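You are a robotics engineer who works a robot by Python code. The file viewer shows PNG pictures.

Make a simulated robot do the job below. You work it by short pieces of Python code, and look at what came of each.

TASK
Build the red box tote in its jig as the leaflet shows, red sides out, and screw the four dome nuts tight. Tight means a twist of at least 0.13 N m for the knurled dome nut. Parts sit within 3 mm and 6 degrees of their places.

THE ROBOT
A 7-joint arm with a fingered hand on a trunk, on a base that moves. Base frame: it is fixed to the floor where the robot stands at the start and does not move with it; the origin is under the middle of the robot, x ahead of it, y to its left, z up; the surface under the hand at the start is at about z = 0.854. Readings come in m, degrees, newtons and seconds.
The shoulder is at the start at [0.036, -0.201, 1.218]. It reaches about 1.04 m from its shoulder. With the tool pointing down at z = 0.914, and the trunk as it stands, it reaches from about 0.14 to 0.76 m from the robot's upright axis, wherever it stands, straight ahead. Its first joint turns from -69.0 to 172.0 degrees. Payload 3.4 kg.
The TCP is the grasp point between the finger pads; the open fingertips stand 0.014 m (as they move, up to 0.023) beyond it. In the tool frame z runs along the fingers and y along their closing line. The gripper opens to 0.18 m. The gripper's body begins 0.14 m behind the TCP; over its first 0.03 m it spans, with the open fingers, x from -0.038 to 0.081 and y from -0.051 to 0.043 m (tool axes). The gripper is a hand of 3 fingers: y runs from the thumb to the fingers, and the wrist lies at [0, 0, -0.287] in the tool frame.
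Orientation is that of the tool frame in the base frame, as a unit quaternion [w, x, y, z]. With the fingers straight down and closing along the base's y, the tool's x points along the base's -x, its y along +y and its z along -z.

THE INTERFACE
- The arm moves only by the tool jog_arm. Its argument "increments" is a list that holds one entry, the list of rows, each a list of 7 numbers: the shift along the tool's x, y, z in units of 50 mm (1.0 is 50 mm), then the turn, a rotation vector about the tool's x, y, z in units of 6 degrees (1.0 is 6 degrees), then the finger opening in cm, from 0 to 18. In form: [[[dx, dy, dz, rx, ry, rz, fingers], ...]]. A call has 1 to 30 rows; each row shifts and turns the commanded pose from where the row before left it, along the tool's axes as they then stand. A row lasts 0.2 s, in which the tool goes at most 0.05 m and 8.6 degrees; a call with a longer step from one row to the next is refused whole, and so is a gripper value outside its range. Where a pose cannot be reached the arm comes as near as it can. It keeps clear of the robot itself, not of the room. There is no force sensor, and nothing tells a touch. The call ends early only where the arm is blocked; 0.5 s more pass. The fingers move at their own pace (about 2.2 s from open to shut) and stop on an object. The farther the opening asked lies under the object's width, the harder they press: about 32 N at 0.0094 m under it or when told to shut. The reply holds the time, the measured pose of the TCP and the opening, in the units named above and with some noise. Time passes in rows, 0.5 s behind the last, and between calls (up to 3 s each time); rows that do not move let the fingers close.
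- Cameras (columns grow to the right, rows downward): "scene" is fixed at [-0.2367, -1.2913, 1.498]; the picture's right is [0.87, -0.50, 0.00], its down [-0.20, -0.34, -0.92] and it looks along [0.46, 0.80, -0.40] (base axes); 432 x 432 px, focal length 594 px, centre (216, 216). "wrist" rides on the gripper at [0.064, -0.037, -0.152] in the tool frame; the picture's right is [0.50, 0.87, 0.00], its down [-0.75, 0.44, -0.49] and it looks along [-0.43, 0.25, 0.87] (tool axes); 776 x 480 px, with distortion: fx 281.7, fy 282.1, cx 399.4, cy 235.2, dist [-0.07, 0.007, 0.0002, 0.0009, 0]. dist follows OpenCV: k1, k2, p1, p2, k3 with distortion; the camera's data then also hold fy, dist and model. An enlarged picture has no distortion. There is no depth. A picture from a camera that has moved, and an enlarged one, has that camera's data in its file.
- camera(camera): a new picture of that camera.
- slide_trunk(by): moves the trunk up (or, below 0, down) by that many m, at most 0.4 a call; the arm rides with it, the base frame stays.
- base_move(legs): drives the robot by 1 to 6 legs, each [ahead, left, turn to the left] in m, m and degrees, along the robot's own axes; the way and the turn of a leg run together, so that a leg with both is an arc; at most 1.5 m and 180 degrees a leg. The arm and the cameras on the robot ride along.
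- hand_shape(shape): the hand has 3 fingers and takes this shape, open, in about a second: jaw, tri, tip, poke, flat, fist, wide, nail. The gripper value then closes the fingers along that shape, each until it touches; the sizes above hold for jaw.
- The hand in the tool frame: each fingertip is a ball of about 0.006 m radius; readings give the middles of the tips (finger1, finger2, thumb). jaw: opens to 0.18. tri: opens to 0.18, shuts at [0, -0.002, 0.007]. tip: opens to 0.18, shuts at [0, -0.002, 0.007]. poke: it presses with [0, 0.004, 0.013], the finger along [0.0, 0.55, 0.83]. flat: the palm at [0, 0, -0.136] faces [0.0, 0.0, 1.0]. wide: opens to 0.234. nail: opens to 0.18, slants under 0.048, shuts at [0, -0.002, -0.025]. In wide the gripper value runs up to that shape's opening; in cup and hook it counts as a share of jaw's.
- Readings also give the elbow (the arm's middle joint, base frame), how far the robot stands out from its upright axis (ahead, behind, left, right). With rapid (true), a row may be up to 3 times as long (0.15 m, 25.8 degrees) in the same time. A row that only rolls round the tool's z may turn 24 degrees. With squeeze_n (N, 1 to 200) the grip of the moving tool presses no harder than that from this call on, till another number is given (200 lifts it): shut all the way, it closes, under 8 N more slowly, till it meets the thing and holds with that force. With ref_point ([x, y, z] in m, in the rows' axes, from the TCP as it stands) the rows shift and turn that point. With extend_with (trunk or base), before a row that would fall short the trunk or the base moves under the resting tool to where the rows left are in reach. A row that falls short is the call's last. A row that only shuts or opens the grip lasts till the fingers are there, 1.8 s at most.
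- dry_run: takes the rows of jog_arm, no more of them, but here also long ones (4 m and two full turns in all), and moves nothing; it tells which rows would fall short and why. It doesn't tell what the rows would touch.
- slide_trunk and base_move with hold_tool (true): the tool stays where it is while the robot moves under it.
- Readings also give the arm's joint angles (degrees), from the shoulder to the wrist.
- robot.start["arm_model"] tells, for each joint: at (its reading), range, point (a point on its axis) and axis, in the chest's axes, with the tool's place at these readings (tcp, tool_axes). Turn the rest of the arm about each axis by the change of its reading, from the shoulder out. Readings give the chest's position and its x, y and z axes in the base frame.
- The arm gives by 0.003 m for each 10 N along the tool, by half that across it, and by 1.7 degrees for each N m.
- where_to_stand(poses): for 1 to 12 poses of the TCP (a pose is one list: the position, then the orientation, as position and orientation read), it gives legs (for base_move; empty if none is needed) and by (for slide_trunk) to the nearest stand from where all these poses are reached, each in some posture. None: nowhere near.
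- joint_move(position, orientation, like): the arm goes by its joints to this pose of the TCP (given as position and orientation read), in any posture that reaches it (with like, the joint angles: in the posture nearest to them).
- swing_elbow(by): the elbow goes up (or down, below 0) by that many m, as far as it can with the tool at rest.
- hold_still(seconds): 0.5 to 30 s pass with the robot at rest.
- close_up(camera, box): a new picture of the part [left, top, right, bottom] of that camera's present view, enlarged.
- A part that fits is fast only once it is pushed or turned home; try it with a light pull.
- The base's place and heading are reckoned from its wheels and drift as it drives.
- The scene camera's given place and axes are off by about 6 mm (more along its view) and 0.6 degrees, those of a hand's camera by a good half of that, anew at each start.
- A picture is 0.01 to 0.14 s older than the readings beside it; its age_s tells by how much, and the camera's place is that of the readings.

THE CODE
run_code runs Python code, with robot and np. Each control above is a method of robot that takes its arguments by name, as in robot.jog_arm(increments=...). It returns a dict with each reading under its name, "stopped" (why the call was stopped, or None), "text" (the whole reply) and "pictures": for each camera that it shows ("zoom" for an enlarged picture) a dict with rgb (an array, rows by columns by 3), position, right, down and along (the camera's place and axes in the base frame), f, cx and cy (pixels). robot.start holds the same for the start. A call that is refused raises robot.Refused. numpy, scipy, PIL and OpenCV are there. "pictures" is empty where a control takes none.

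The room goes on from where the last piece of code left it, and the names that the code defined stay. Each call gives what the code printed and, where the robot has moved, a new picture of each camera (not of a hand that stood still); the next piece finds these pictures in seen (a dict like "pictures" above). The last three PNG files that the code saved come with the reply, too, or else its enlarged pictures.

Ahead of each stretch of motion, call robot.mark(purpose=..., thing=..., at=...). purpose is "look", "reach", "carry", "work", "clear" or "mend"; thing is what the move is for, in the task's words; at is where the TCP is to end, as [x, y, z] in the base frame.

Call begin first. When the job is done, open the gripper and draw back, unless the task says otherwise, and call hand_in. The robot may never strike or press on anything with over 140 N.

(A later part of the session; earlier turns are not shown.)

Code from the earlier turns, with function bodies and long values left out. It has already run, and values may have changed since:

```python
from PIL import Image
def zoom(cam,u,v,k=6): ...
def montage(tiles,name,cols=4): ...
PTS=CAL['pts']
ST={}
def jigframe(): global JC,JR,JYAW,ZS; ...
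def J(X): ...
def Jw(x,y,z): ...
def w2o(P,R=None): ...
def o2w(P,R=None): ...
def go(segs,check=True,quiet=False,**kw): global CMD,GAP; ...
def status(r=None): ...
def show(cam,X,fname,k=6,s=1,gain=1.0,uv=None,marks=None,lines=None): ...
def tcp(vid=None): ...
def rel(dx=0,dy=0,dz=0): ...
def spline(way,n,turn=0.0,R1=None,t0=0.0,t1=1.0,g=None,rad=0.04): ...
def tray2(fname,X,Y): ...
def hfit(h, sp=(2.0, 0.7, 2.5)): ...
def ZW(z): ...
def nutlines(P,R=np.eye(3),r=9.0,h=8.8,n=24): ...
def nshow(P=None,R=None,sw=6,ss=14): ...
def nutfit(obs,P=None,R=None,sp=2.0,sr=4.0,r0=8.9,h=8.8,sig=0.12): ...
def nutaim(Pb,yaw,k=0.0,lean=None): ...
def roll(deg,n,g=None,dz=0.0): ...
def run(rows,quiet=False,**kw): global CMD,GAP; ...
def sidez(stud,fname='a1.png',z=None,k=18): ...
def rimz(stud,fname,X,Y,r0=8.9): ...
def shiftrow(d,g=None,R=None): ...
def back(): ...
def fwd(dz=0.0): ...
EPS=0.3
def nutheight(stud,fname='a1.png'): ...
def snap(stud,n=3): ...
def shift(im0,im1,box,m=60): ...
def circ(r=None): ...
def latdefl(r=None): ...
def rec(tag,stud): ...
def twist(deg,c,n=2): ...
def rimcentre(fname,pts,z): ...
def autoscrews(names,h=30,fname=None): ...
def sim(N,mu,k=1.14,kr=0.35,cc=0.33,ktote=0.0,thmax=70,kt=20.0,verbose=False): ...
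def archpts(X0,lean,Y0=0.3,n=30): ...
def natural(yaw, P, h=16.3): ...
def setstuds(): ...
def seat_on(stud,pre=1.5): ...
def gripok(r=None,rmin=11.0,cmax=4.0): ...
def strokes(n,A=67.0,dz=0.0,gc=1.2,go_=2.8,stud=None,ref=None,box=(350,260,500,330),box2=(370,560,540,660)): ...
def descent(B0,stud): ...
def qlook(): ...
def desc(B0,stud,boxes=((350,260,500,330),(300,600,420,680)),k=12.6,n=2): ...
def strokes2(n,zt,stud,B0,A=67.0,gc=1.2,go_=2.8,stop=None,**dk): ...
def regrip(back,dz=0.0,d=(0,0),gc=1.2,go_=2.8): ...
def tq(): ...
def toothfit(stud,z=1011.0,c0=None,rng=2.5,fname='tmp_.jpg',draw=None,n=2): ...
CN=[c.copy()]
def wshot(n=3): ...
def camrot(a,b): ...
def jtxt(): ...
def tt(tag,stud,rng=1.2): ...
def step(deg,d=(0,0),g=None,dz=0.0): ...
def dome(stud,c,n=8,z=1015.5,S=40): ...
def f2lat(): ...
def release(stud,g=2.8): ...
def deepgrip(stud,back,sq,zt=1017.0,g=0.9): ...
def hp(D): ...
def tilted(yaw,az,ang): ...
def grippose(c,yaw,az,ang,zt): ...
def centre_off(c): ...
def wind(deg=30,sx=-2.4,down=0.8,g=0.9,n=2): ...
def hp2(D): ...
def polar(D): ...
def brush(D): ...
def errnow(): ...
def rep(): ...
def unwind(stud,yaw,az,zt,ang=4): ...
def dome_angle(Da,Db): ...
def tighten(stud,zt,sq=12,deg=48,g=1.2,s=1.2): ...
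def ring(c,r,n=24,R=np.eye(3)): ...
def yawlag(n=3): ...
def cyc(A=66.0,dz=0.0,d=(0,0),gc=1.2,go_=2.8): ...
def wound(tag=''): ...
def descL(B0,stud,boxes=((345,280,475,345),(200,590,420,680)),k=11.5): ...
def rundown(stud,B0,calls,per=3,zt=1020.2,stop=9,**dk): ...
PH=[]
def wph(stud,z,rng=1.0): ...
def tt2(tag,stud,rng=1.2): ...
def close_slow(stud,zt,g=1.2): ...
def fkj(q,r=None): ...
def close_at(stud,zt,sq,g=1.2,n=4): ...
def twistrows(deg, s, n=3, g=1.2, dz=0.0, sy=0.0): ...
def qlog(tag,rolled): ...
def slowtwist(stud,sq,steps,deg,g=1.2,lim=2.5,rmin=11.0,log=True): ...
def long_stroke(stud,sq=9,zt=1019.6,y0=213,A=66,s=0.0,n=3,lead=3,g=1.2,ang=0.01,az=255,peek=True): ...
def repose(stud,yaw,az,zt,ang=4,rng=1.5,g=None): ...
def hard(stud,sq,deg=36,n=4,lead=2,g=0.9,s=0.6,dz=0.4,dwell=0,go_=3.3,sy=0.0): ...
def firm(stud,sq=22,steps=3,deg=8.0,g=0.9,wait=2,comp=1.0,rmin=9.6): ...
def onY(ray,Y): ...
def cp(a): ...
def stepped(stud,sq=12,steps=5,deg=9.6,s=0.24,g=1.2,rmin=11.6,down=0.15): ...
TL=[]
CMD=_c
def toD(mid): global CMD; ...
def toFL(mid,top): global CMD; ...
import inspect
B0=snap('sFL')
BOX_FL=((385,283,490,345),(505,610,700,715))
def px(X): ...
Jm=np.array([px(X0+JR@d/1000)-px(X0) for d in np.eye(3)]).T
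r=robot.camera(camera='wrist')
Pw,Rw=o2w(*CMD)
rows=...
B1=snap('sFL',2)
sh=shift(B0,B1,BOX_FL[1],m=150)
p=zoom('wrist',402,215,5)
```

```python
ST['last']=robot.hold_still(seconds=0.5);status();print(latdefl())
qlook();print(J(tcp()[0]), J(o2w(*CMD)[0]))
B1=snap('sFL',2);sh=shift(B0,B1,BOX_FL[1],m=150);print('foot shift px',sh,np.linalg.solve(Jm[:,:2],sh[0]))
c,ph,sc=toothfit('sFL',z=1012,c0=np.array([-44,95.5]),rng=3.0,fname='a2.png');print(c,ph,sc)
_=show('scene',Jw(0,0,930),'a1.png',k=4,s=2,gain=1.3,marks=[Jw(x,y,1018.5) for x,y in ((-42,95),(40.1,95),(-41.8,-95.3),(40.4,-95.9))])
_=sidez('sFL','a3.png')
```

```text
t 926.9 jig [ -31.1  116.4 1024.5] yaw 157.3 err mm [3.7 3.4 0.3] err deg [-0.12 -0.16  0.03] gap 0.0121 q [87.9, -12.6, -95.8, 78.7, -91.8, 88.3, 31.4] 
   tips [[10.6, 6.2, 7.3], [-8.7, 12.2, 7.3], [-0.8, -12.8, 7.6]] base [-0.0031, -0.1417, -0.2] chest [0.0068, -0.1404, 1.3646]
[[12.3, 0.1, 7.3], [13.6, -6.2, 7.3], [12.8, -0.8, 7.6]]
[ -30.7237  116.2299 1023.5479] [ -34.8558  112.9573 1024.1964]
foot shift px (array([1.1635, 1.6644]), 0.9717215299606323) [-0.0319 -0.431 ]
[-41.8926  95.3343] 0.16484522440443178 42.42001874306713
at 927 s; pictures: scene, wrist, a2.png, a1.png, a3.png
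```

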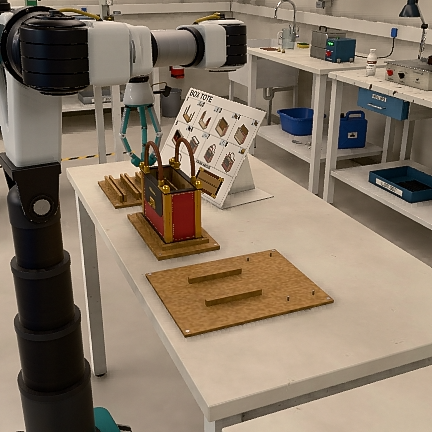

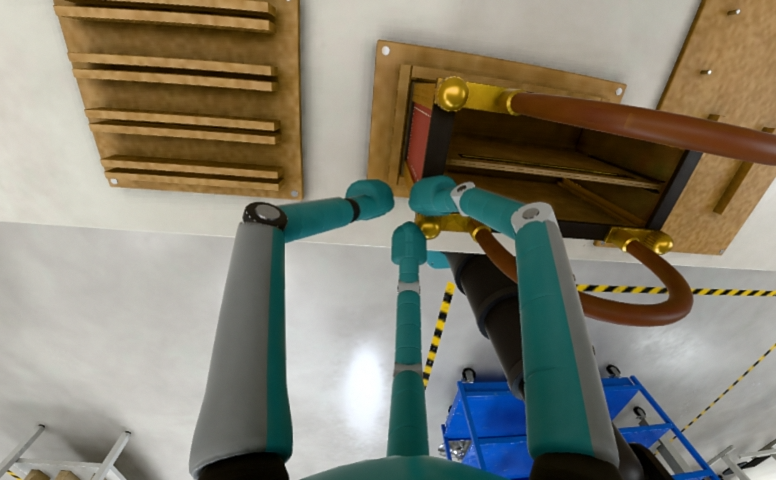

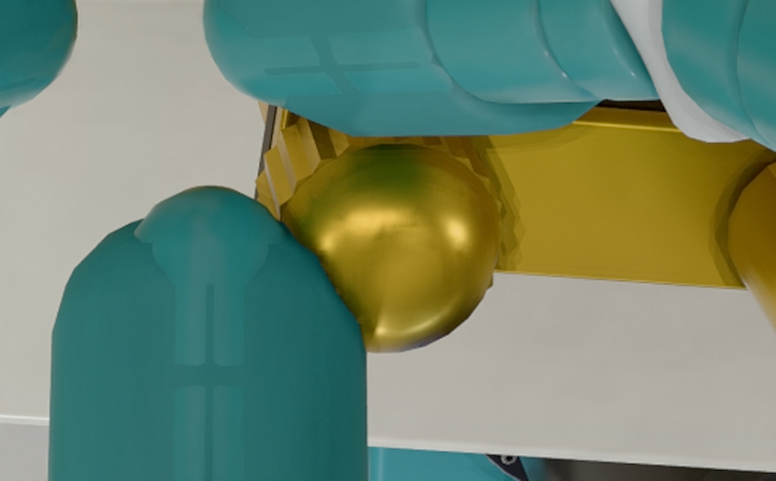

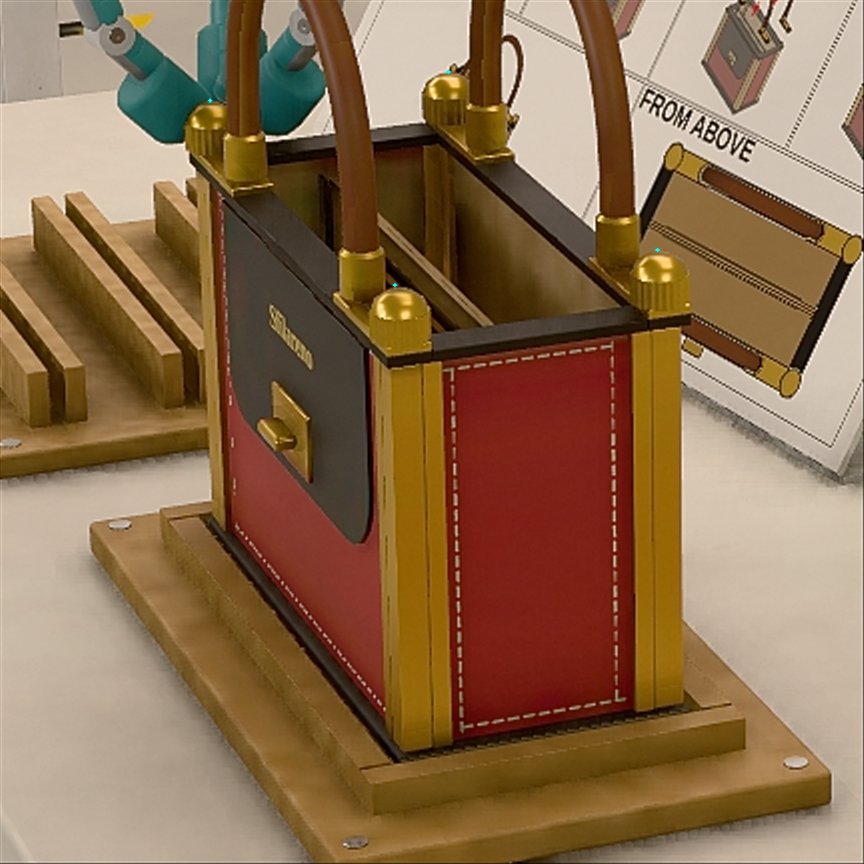

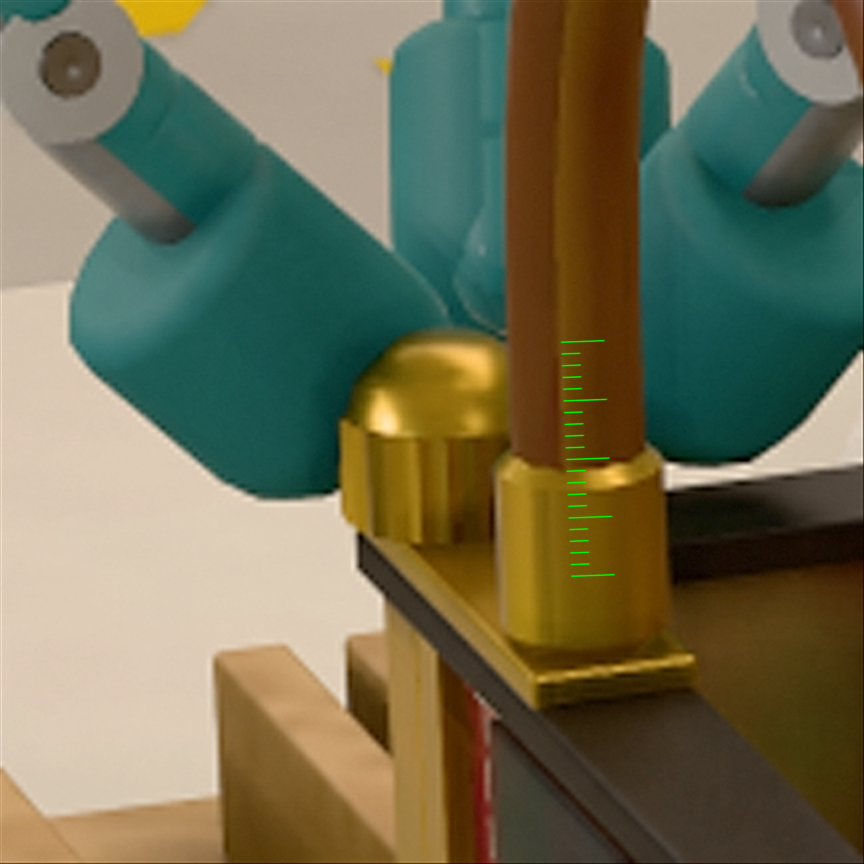

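```python
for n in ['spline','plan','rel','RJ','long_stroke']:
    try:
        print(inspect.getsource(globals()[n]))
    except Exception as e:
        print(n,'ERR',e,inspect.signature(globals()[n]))
for k in ('sFL','sBL','sFR','sBR'): print(k,J(PTS[k]).round(1))
print(PH[-40:] if 'PH' in globals() else None)
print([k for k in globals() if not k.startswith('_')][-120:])
```

```text
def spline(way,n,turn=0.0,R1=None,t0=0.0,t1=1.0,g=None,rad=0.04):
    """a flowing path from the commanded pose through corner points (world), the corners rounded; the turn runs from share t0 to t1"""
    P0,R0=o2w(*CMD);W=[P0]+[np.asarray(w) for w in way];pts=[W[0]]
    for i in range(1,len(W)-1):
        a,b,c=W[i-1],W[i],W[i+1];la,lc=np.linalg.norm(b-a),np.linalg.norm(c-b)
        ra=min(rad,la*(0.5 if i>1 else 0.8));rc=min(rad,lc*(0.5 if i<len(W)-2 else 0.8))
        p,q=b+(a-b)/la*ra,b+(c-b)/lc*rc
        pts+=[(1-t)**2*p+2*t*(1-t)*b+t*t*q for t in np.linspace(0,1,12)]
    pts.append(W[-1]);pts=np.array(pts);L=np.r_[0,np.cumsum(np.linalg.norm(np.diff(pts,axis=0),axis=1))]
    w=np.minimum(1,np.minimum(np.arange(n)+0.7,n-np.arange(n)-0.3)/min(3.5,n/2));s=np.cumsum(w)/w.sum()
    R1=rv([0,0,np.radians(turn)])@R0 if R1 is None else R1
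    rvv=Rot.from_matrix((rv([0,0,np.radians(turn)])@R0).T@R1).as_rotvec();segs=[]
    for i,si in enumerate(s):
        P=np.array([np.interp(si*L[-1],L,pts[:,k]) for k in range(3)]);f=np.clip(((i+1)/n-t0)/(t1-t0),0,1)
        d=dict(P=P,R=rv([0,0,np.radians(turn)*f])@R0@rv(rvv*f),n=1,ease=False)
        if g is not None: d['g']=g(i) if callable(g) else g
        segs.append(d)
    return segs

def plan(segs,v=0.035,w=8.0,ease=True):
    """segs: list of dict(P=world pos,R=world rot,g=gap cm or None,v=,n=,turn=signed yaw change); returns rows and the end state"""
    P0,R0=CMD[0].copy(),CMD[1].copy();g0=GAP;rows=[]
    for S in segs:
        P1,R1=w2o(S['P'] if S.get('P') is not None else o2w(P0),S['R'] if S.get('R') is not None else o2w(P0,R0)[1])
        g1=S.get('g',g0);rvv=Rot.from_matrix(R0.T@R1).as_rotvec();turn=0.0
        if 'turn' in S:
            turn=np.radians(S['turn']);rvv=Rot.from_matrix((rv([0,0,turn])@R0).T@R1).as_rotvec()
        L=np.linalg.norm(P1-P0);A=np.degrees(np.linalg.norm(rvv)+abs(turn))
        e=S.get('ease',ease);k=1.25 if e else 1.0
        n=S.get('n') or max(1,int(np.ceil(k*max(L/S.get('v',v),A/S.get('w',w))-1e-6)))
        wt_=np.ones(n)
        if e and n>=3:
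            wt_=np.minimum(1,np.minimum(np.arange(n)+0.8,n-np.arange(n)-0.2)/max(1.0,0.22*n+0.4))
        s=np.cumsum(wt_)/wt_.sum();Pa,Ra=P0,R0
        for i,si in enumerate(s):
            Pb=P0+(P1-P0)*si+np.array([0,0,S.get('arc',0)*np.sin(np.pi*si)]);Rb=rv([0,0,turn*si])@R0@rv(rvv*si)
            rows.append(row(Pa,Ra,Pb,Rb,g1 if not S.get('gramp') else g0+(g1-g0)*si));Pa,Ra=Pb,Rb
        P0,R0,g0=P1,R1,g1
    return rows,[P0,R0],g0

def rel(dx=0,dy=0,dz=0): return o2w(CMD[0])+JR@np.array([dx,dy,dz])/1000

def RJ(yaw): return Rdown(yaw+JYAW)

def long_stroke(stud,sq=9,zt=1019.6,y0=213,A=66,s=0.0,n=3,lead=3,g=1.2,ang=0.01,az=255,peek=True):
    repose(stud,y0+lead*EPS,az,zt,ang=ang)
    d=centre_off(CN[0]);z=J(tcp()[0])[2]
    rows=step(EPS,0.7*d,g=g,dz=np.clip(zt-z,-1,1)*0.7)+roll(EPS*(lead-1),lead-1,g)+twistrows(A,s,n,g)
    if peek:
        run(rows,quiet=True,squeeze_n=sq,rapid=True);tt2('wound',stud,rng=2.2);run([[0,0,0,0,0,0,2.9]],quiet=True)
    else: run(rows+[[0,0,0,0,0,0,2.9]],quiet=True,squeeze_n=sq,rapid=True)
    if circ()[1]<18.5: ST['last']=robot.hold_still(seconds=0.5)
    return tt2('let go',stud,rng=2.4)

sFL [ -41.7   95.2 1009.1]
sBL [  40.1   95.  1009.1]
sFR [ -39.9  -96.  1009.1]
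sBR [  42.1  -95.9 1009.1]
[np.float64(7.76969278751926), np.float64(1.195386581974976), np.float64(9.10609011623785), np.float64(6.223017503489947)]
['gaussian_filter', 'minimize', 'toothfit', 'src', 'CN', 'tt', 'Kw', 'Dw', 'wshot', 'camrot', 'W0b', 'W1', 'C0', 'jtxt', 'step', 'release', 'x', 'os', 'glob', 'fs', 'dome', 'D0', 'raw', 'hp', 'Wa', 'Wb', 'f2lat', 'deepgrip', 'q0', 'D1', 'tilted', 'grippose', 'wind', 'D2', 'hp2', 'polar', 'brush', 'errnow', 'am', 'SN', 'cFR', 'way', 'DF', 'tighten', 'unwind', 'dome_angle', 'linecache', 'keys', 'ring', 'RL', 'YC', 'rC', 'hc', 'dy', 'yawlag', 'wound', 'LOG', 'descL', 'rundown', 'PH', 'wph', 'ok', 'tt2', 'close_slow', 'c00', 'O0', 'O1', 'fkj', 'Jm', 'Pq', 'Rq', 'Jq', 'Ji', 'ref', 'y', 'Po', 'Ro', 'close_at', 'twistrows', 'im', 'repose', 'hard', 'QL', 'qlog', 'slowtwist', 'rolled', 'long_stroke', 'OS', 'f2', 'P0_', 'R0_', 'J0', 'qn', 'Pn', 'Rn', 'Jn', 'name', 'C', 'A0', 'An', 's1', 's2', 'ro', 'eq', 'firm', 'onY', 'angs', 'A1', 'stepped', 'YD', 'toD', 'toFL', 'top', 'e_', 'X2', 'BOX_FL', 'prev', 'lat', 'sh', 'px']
at 927 s; pictures: none, as the robot has not moved
```

```python
CN[0]=np.array([-40.8,-95.6])
P,R=grippose(CN[0]+[0,-6],147,75,4,1042)
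e=np.array(JR@np.array([1.3,1.0,-0.8])/1000)
robot.mark(purpose="reach",thing="dome nut",at=w2o(P).tolist())
segs=spline([rel(-2,2,120),Jw(-42,-106,1144),P-e],17,R1=R,g=2.9,rad=0.045)
go(segs)
qlook();print(J(tcp()[0]).round(1),latdefl())
c,ph,sc=toothfit('sFR',z=1011,c0=CN[0],rng=2.5,fname='a2.png');print(c,ph,sc)
_=sidez('sFR','a1.png',k=12)
```

```text
t 931.1 jig [ -40.9 -101.7 1043.7] yaw 147.29 err mm [1.6 0.2 0.8] err deg [-0.14 -0.17  0.25] gap 0.0281 q [85.1, 24.3, -90.3, 121.3, -97.4, 87.2, 46.9] 
   tips [[17.9, 9.4, 7.0], [-17.9, 10.3, 7.4], [0.0, -20.4, 7.6]] base [-0.0031, -0.1416, -0.2] chest [0.0053, -0.145, 1.3663]
[ -38.6 -101.7 1042.1] [[20.2, -0.8, 7.0], [20.7, 0.0, 7.4], [20.4, -0.0, 7.6]]
[-41.2619 -96.8037] 0.6338561334467521 77.98291959881163
at 931 s; pictures: scene, wrist, a2.png, a1.png
```

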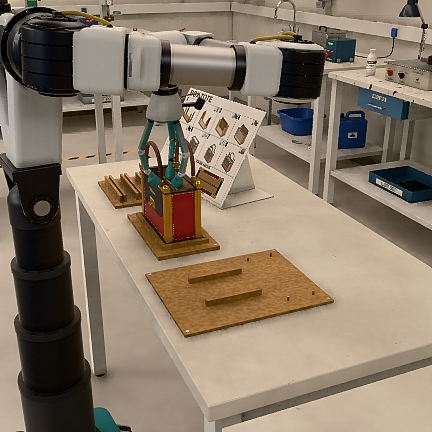

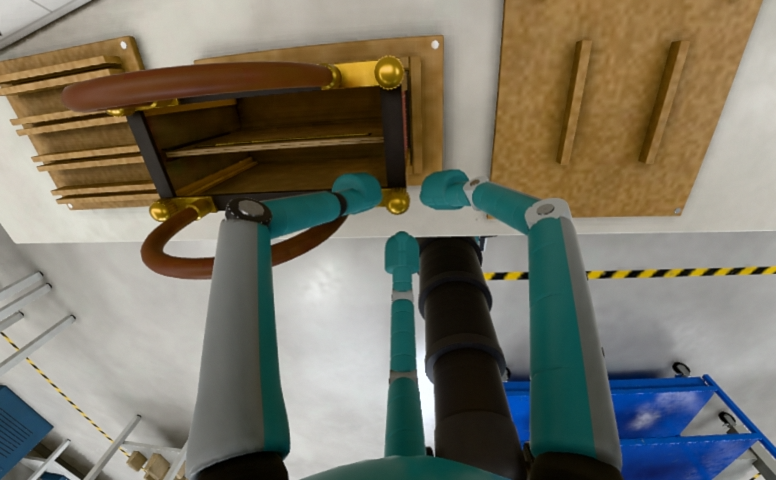

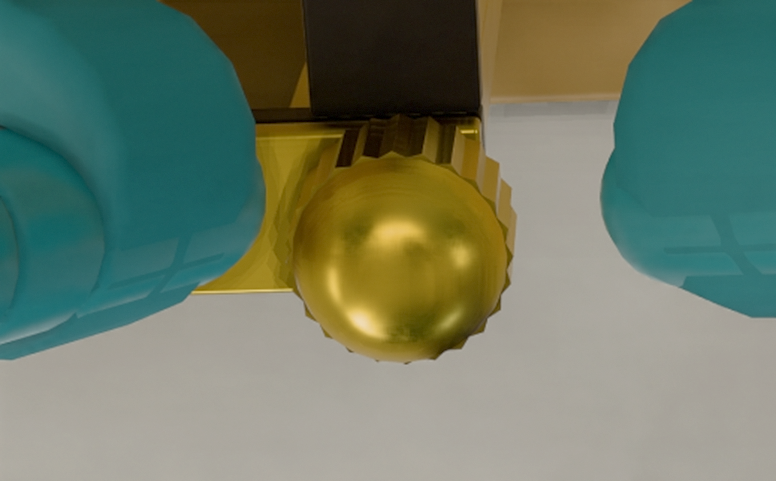

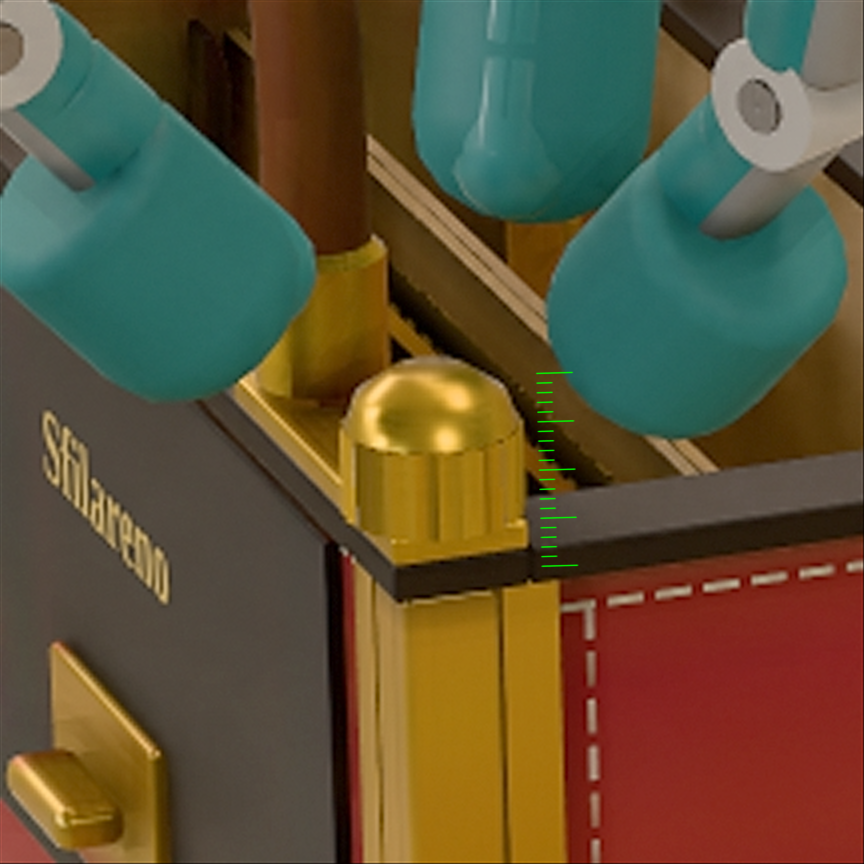

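```python
CN[0]=c
P,R=grippose(CN[0],147,75,4,1018.2);e=errnow()
robot.mark(purpose="reach",thing="dome nut",at=w2o(P).tolist())
go([dict(P=P-0.9*e,R=R,n=3)],quiet=True)
TL.clear();tt2('open','sFR',rng=1.5);print(centre_off(CN[0]))
def twist4(stud,sq=12,steps=3,deg=9.6,s=0.24,g=1.2,down=0.1):
    """steps of twist with a reading after each, then a last step that lets go without dwelling"""
    c00=CN[0].copy();ph=[];last=True
    for i in range(steps):
        rows=([[0,0,0.3/50,0,0,EPS/6,g]] if i==0 else [])+[[-s/50,0,down/50,0,0,deg/6,g]]
        run(rows,quiet=True,squeeze_n=sq,rapid=True);ph.append(tt2('+%d'%(deg*(i+1)),stud))
        L=latdefl();lost=toothfit(stud,c0=CN[0],rng=0.4)[2]<18
        if lost or circ()[1]>14.6 or min(l[0] for l in L)<6: print('GRIP LOST, not opening');return None
        if circ()[1]<11.6 or np.linalg.norm(CN[0]-c00)>2.6 or L[1][1]>2.5: print('enough');last=False;break
    rows=([[-s/50,0,down/50,0,0,deg/6,g],[0,0,0,0,0,0.5/6,g]] if last else [])+[[0,0,0,0,0,0,3.1]]
    run(rows,quiet=True,rapid=True)
    if circ()[1]<18.5: ST['last']=robot.hold_still(seconds=0.5)
    return tt2('let go',stud,rng=2.4)
_=sidez('sFR','a1.png',k=12)
```

```text
open  t 932.2 tcp [ -40.5  -96.3 1017.9] yaw 147.3 lag 0.24 | nut [-41.3 -96.8] tool [-0.3  1.3] ph 0.6 (73) | r 20.4 f2 -0.07 [[20.2, -0.8, 7.0], [20.7, 0.0, 7.4], [20.4, -0.0, 7.6]]
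[-1.2644  0.2832]
at 932 s; pictures: scene, wrist, a1.png
```

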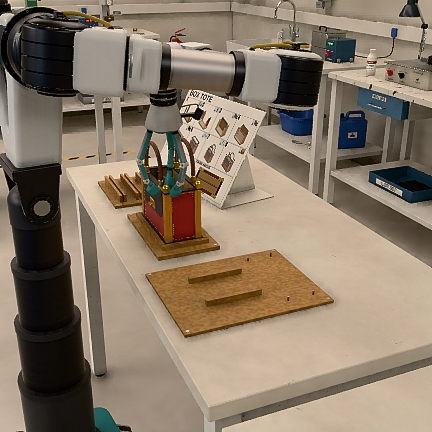

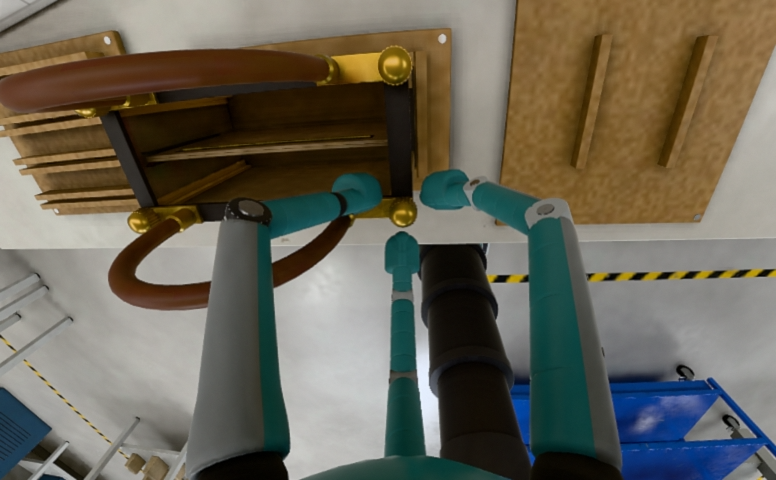

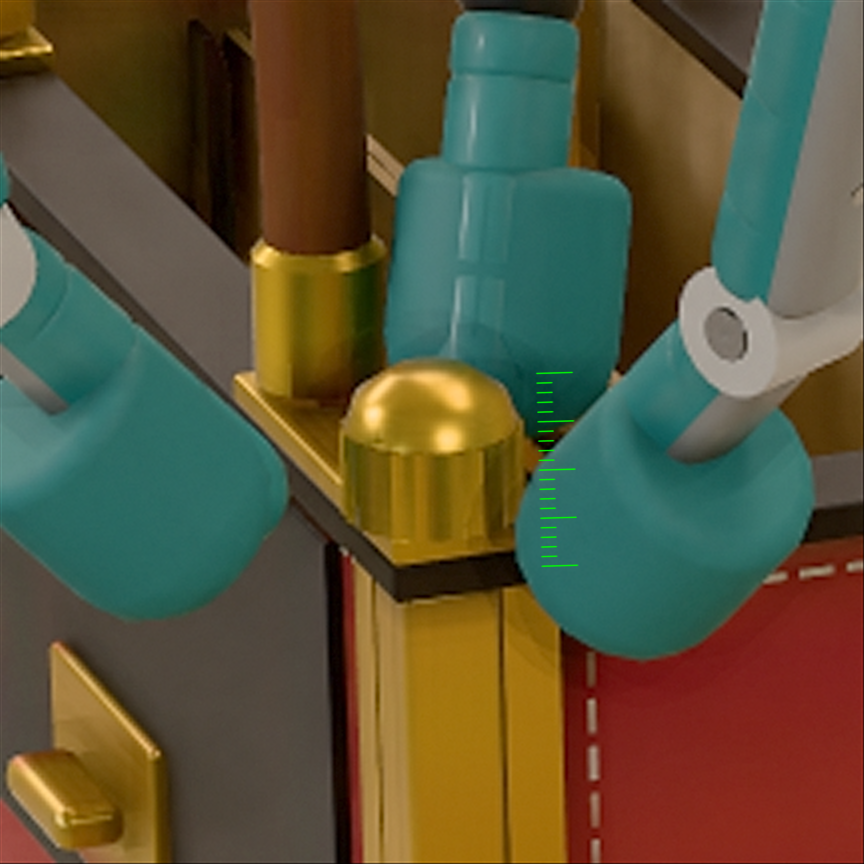

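```python
robot.mark(purpose="work",thing="dome nut",at=[float(v) for v in CMD[0]])
if close_at('sFR',1017.9,7.5): twist4('sFR')
montage(TL,'a2.png',4)
_=sidez('sFR','a1.png',k=12)
```

```text
shut  t 933.8 tcp [ -41.9  -96.4 1017.8] yaw 145.8 lag 0.26 | nut [-41.4 -96.7] tool [0.8 0.4] ph 0.4 (45) | r 13.5 f2 -0.17 [[13.9, -1.5, 7.5], [12.6, -0.1, 6.3], [14.0, -0.1, 5.9]]
+9    t 934.9 tcp [ -42.   -95.8 1017.5] yaw 136.3 lag 0.60 | nut [-41.5 -96.8] tool [1.2 0.8] ph 0.9 (38) | r 12.2 f2 -0.92 [[13.7, -2.1, 7.1], [11.0, -1.4, 5.6], [11.7, 0.8, 6.4]]
+19   t 935.8 tcp [ -42.6  -95.5 1017.6] yaw 126.5 lag 0.40 | nut [-41.4 -96.7] tool [1.9 0.2] ph 0.3 (35) | r 12.3 f2 -1.66 [[13.9, 0.4, 7.7], [11.2, -2.1, 5.7], [11.7, 0.8, 6.4]]
+28   t 936.7 tcp [ -42.2  -96.5 1017.4] yaw 116.8 lag 0.32 | nut [-41.7 -96.4] tool [ 0.4 -0.2] ph 0.6 (35) | r 12.0 f2 -1.73 [[12.4, -2.0, 7.2], [10.9, -2.8, 5.3], [12.2, -0.5, 5.9]]
let go t 938.5 tcp [ -43.   -95.3 1017.2] yaw 106.6 lag 0.25 | nut [-42.3 -96.1] tool [ 1.4 -0.2] ph 14.8 (65) | r 21.2 f2 -0.32 [[21.8, -0.6, 6.7], [20.8, -0.1, 6.2], [20.9, 0.4, 7.1]]
at 939 s; pictures: scene, wrist, a2.png, a1.png
```

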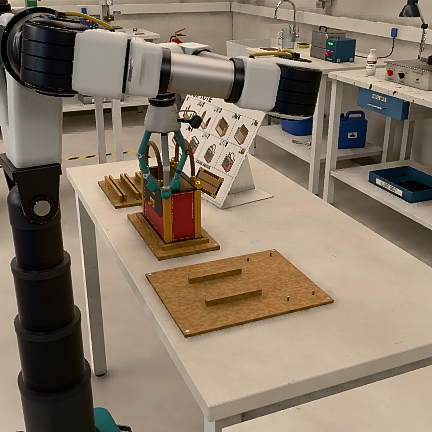

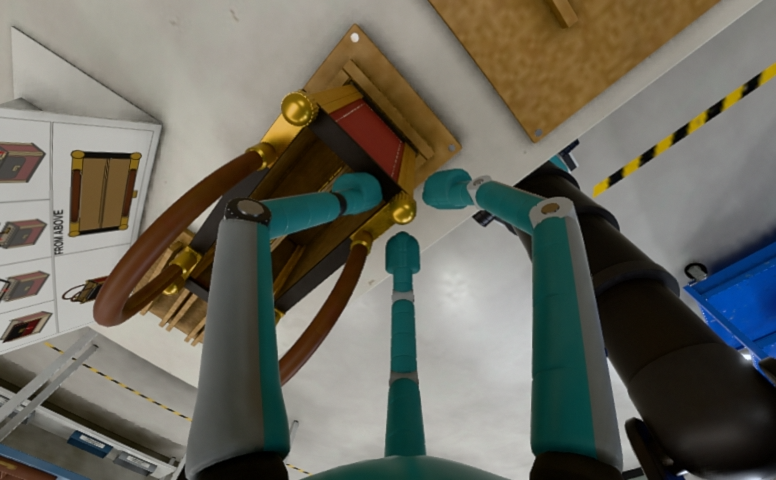

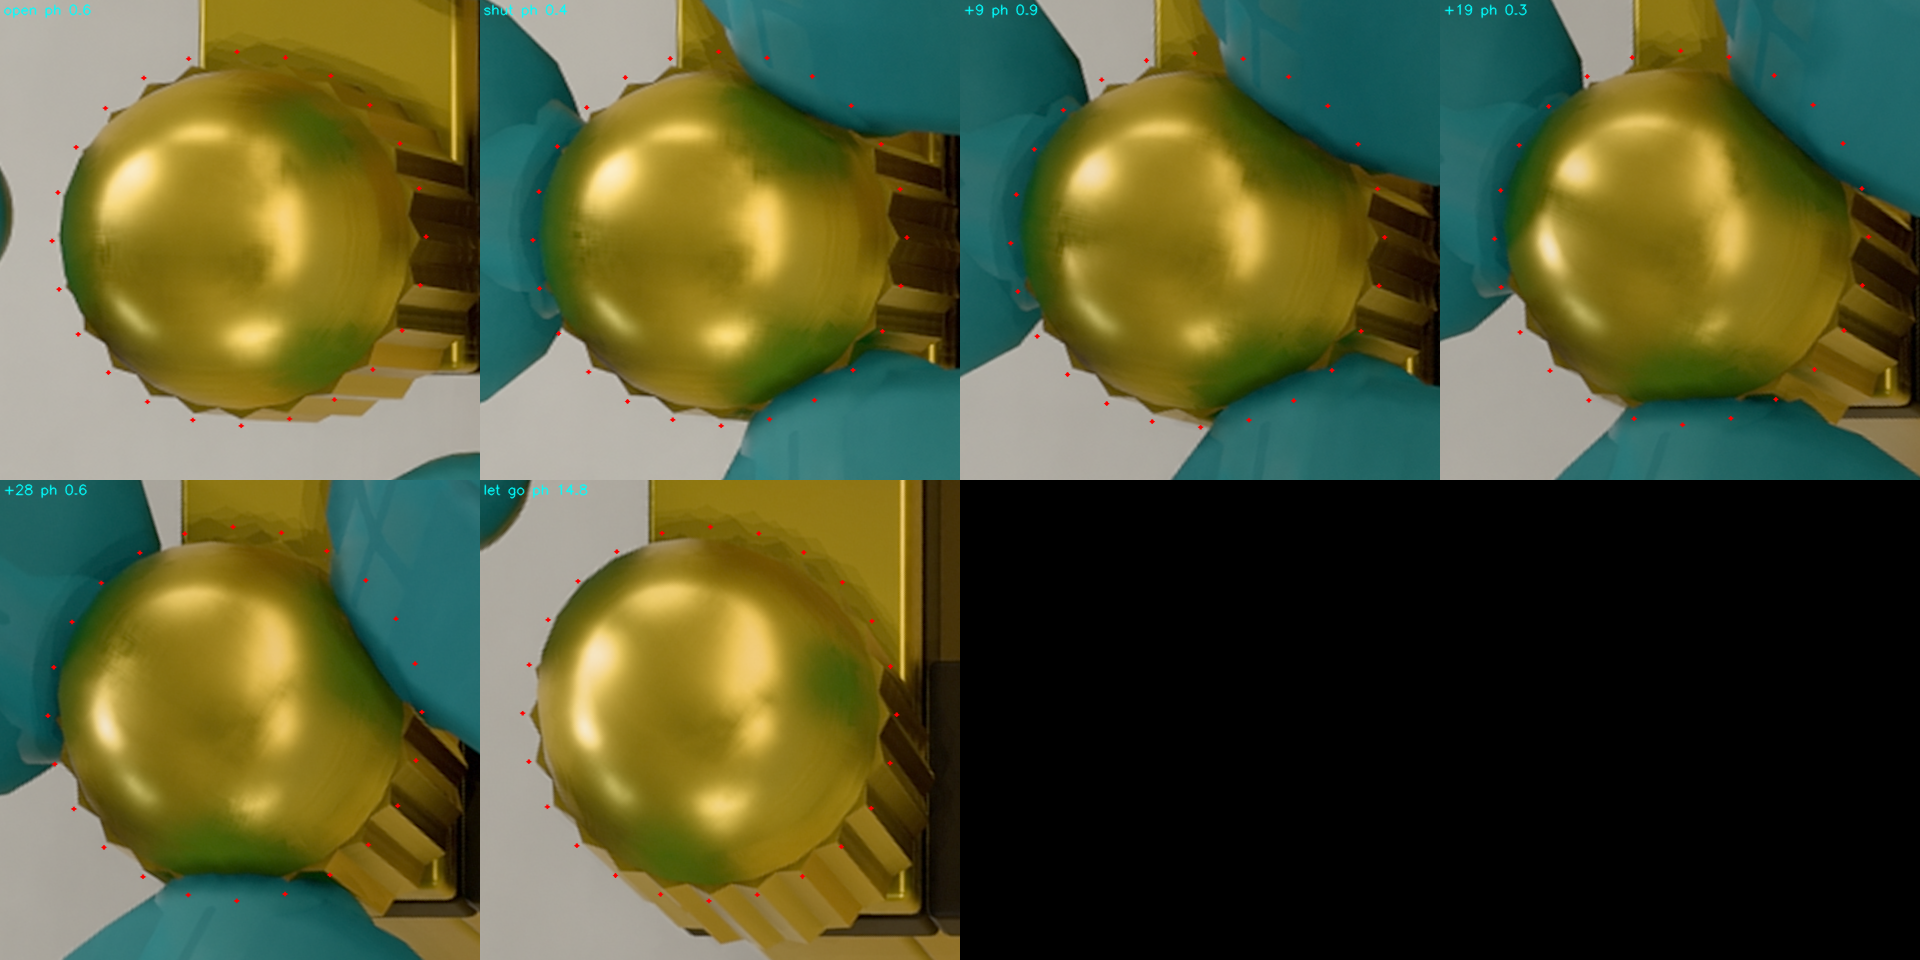

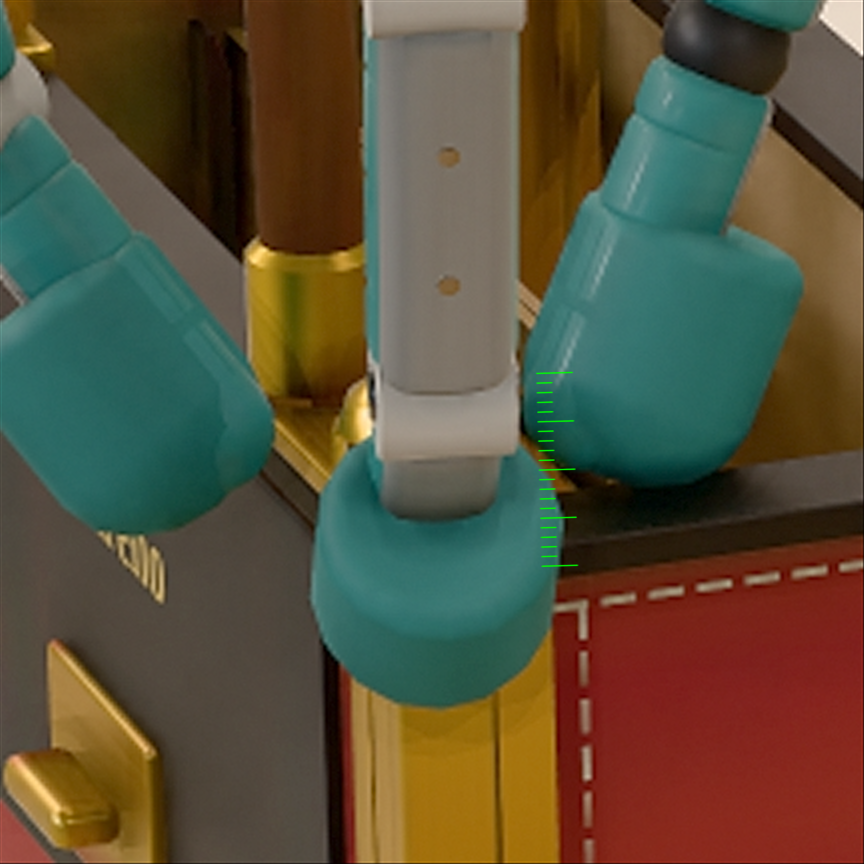

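```python
c,ph,sc=toothfit('sBR',z=1011,c0=np.array([40.5,-96.3]),rng=2.5,fname='a2.png');print(c,ph,sc)
print(JR.T@errnow()*1000)
_=sidez('sBR','a1.png',k=12)
```

```text
[ 39.9624 -96.2862] 5.867300506204853 76.60410359973923
[ 3.7031  0.0104 -1.0975]
at 939 s; pictures: a2.png, a1.png
```

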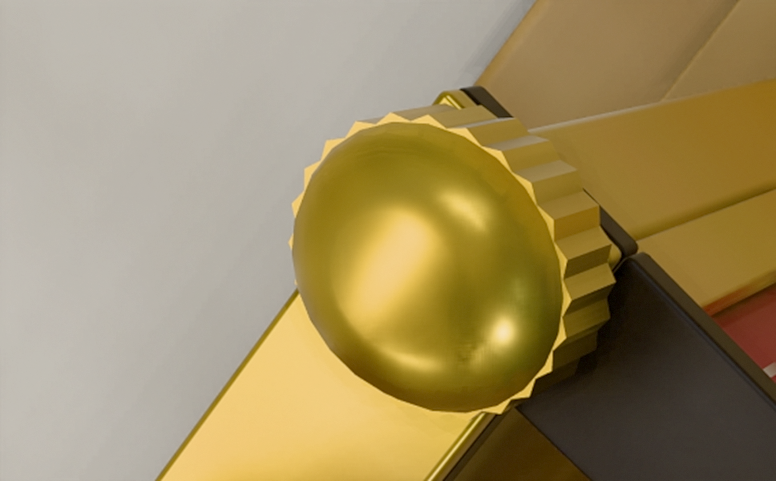

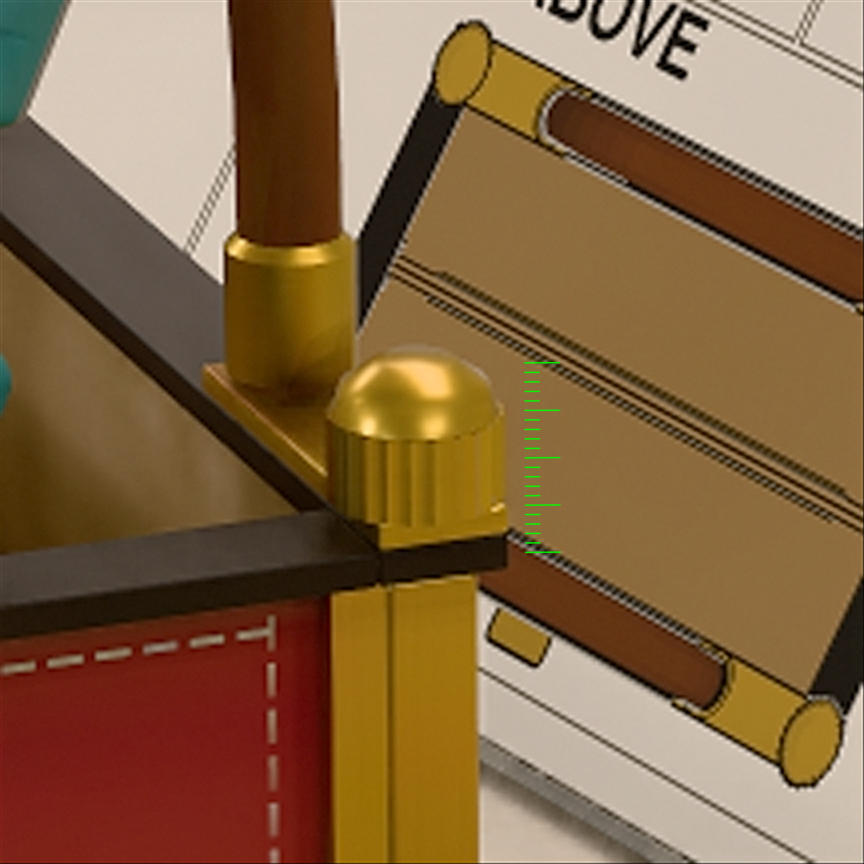

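```python
CN[0]=np.array([40.0,-96.3])
P,R=grippose(CN[0],147,105,4,1018.2)
e=JR@np.array([2.5,0.0,-0.8])/1000
robot.mark(purpose="reach",thing="dome nut",at=w2o(P).tolist())
Pa,_=grippose(CN[0]+[0,-3],147,105,4,1038)
segs=spline([rel(0,-3,32),Jw(-10,-127,1052)-e,Jw(38,-118,1052)-e,Pa-e],10,R1=R,t0=0.25,t1=0.85,g=2.9,rad=0.018)
go(segs,quiet=True)
qlook();c,ph,sc=toothfit('sBR',z=1011,c0=CN[0],rng=2.0,fname='a2.png');print(J(tcp()[0]).round(1),c,ph,sc)
if sc>40 and np.linalg.norm(c-CN[0])<2:
    CN[0]=c;P,R=grippose(CN[0],147,105,4,1018.2);e=errnow()
    go([dict(P=P-0.9*e,R=R,n=3)],quiet=True)
    TL.clear();tt2('open','sBR',rng=1.5);print(centre_off(CN[0]))
_=sidez('sBR','a1.png',k=12)
```

```text
[  41.1  -98.1 1038.2] [ 39.9256 -96.4294] 6.069886792238432 77.82372265252454
open  t 942.0 tcp [  40.1  -95.  1018.5] yaw 147.3 lag 0.25 | nut [ 39.8 -96.2] tool [0.7 1.5] ph 5.3 (69) | r 20.8 f2 0.36 [[20.4, -0.5, 7.4], [21.2, 0.6, 7.6], [20.9, 0.4, 7.1]]
[-0.3827 -0.39  ]
at 942 s; pictures: scene, wrist, a2.png, a1.png
```

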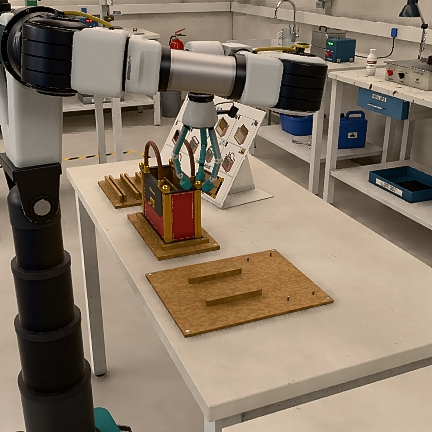

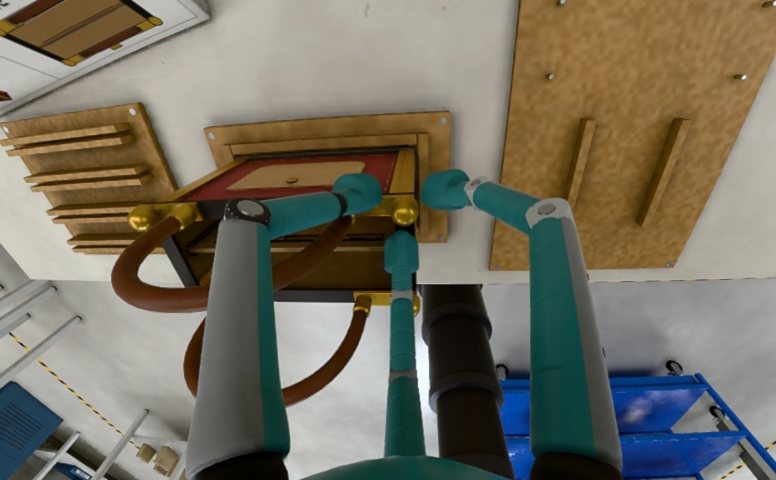

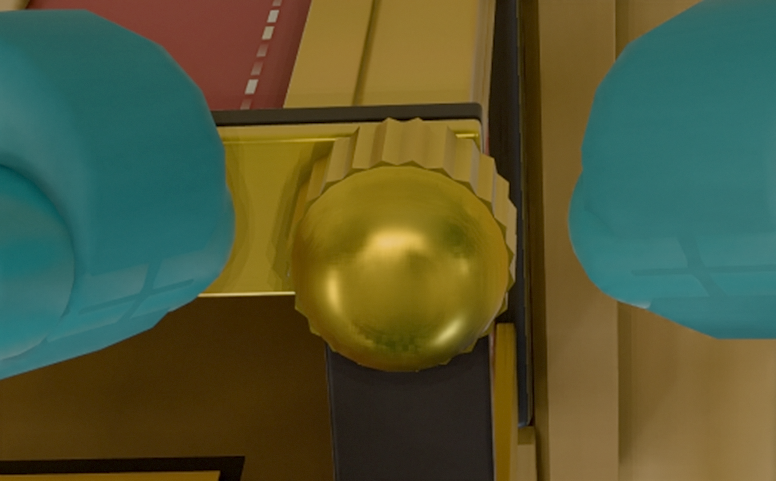

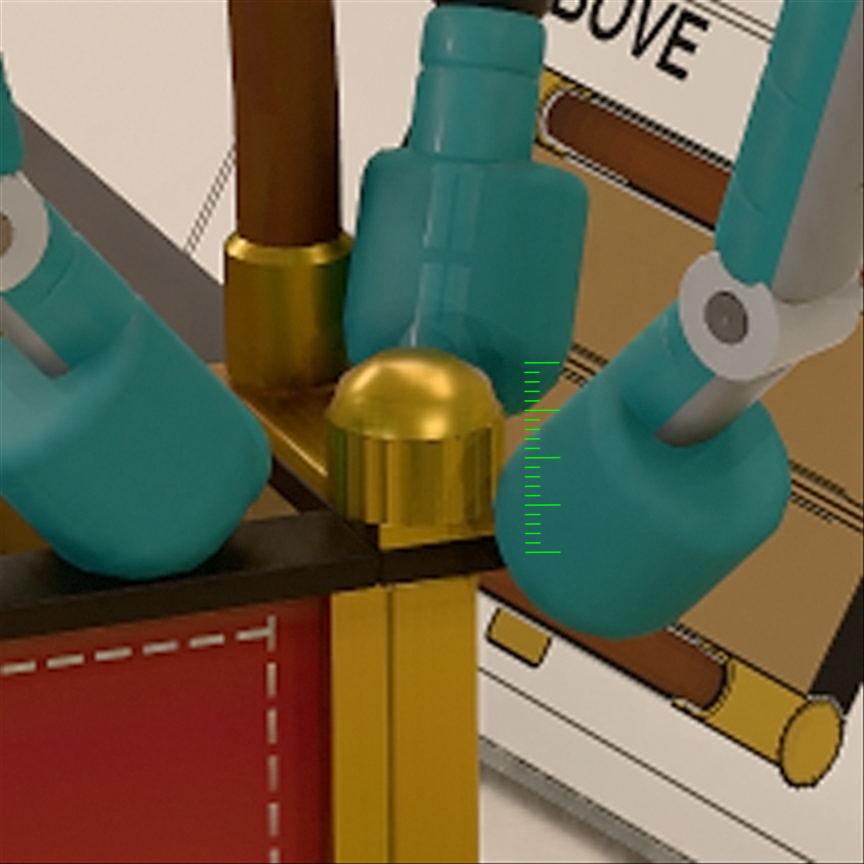

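```python
robot.mark(purpose="work",thing="dome nut",at=[float(v) for v in CMD[0]])
if close_at('sBR',1018.0,7.5): twist4('sBR')
montage(TL,'a2.png',4)
_=sidez('sBR','a1.png',k=12)
```

```text
shut  t 943.6 tcp [  41.2  -96.9 1017.1] yaw 145.5 lag -0.08 | nut [ 39.5 -96.3] tool [-1.4  0.8] ph 5.8 (45) | r 13.9 f2 -0.21 [[12.2, 0.3, 5.4], [12.9, -0.3, 7.4], [16.3, 0.4, 5.4]]
at 944 s; pictures: scene, wrist, a2.png, a1.png
```

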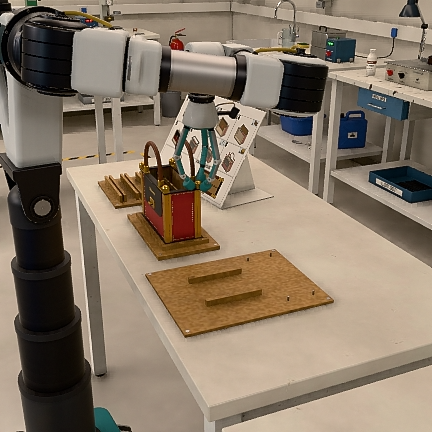

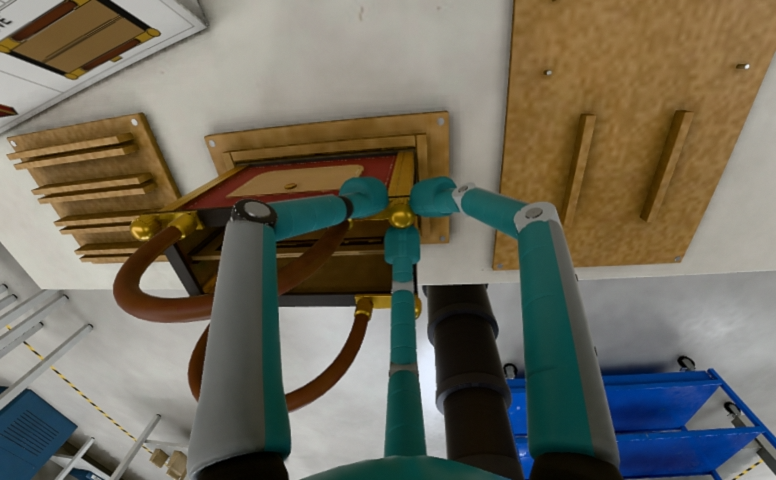

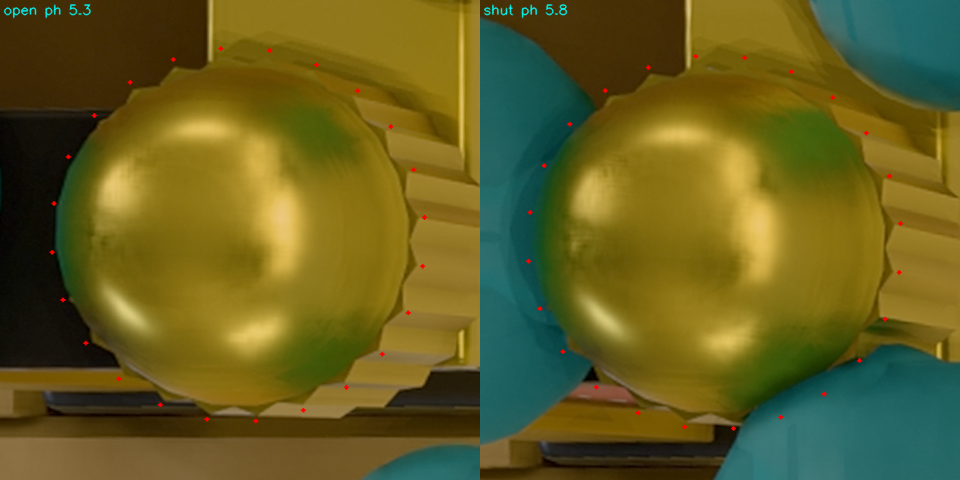

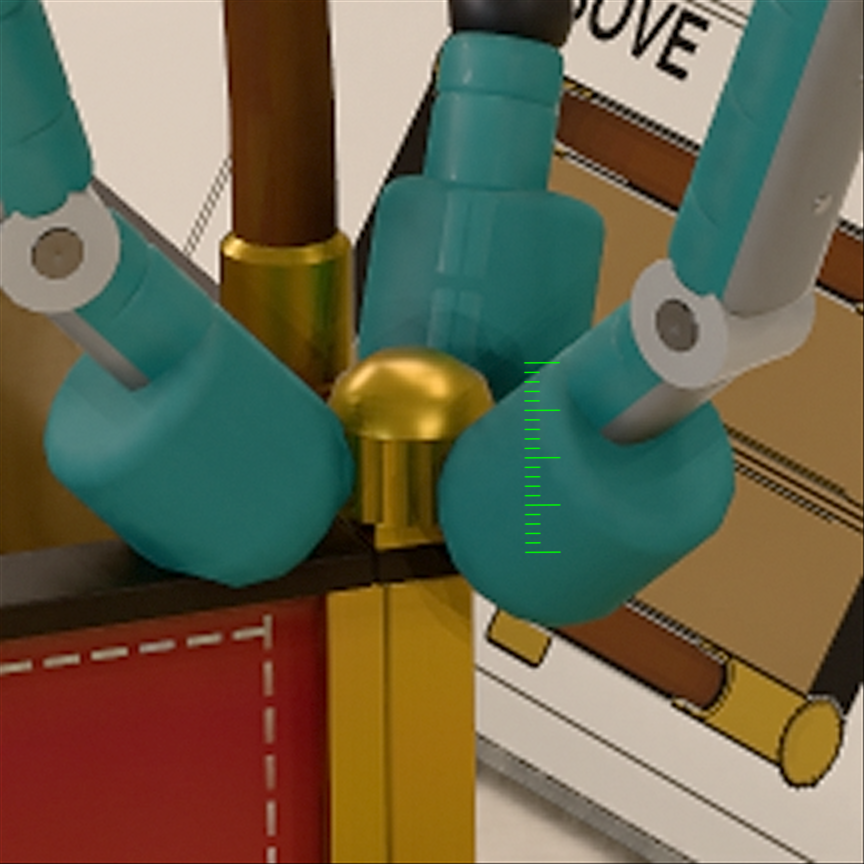

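```python
d=centre_off(CN[0]);print(d)
run(step(2.0,0.5*d,g=2.4,dz=1.2)+roll(EPS*4,4,1.2),quiet=True,squeeze_n=7.5);tt2('shut','sBR')
if circ()[1]>14.5: ST['last']=robot.hold_still(seconds=0.5);tt2('wait','sBR')
L=latdefl();print(centre_off(CN[0]))
good=12<circ()[1]<14.6 and np.linalg.norm(centre_off(CN[0]))<1.8 and L[2][0]<14.8
if good: twist4('sBR')
montage(TL,'a2.png',4)
_=sidez('sBR','a1.png',k=12)
```

```text
[-1.7692  1.2433]
shut  t 945.1 tcp [  40.5  -96.7 1017.7] yaw 142.6 lag 0.21 | nut [ 38.8 -95.8] tool [-1.5  0.6] ph 6.3 (44) | r 13.2 f2 -0.42 [[11.4, 0.1, 6.8], [12.9, -0.3, 7.4], [14.9, 0.3, 5.7]]
[-1.6543  1.6698]
at 945 s; pictures: scene, wrist, a2.png, a1.png
```

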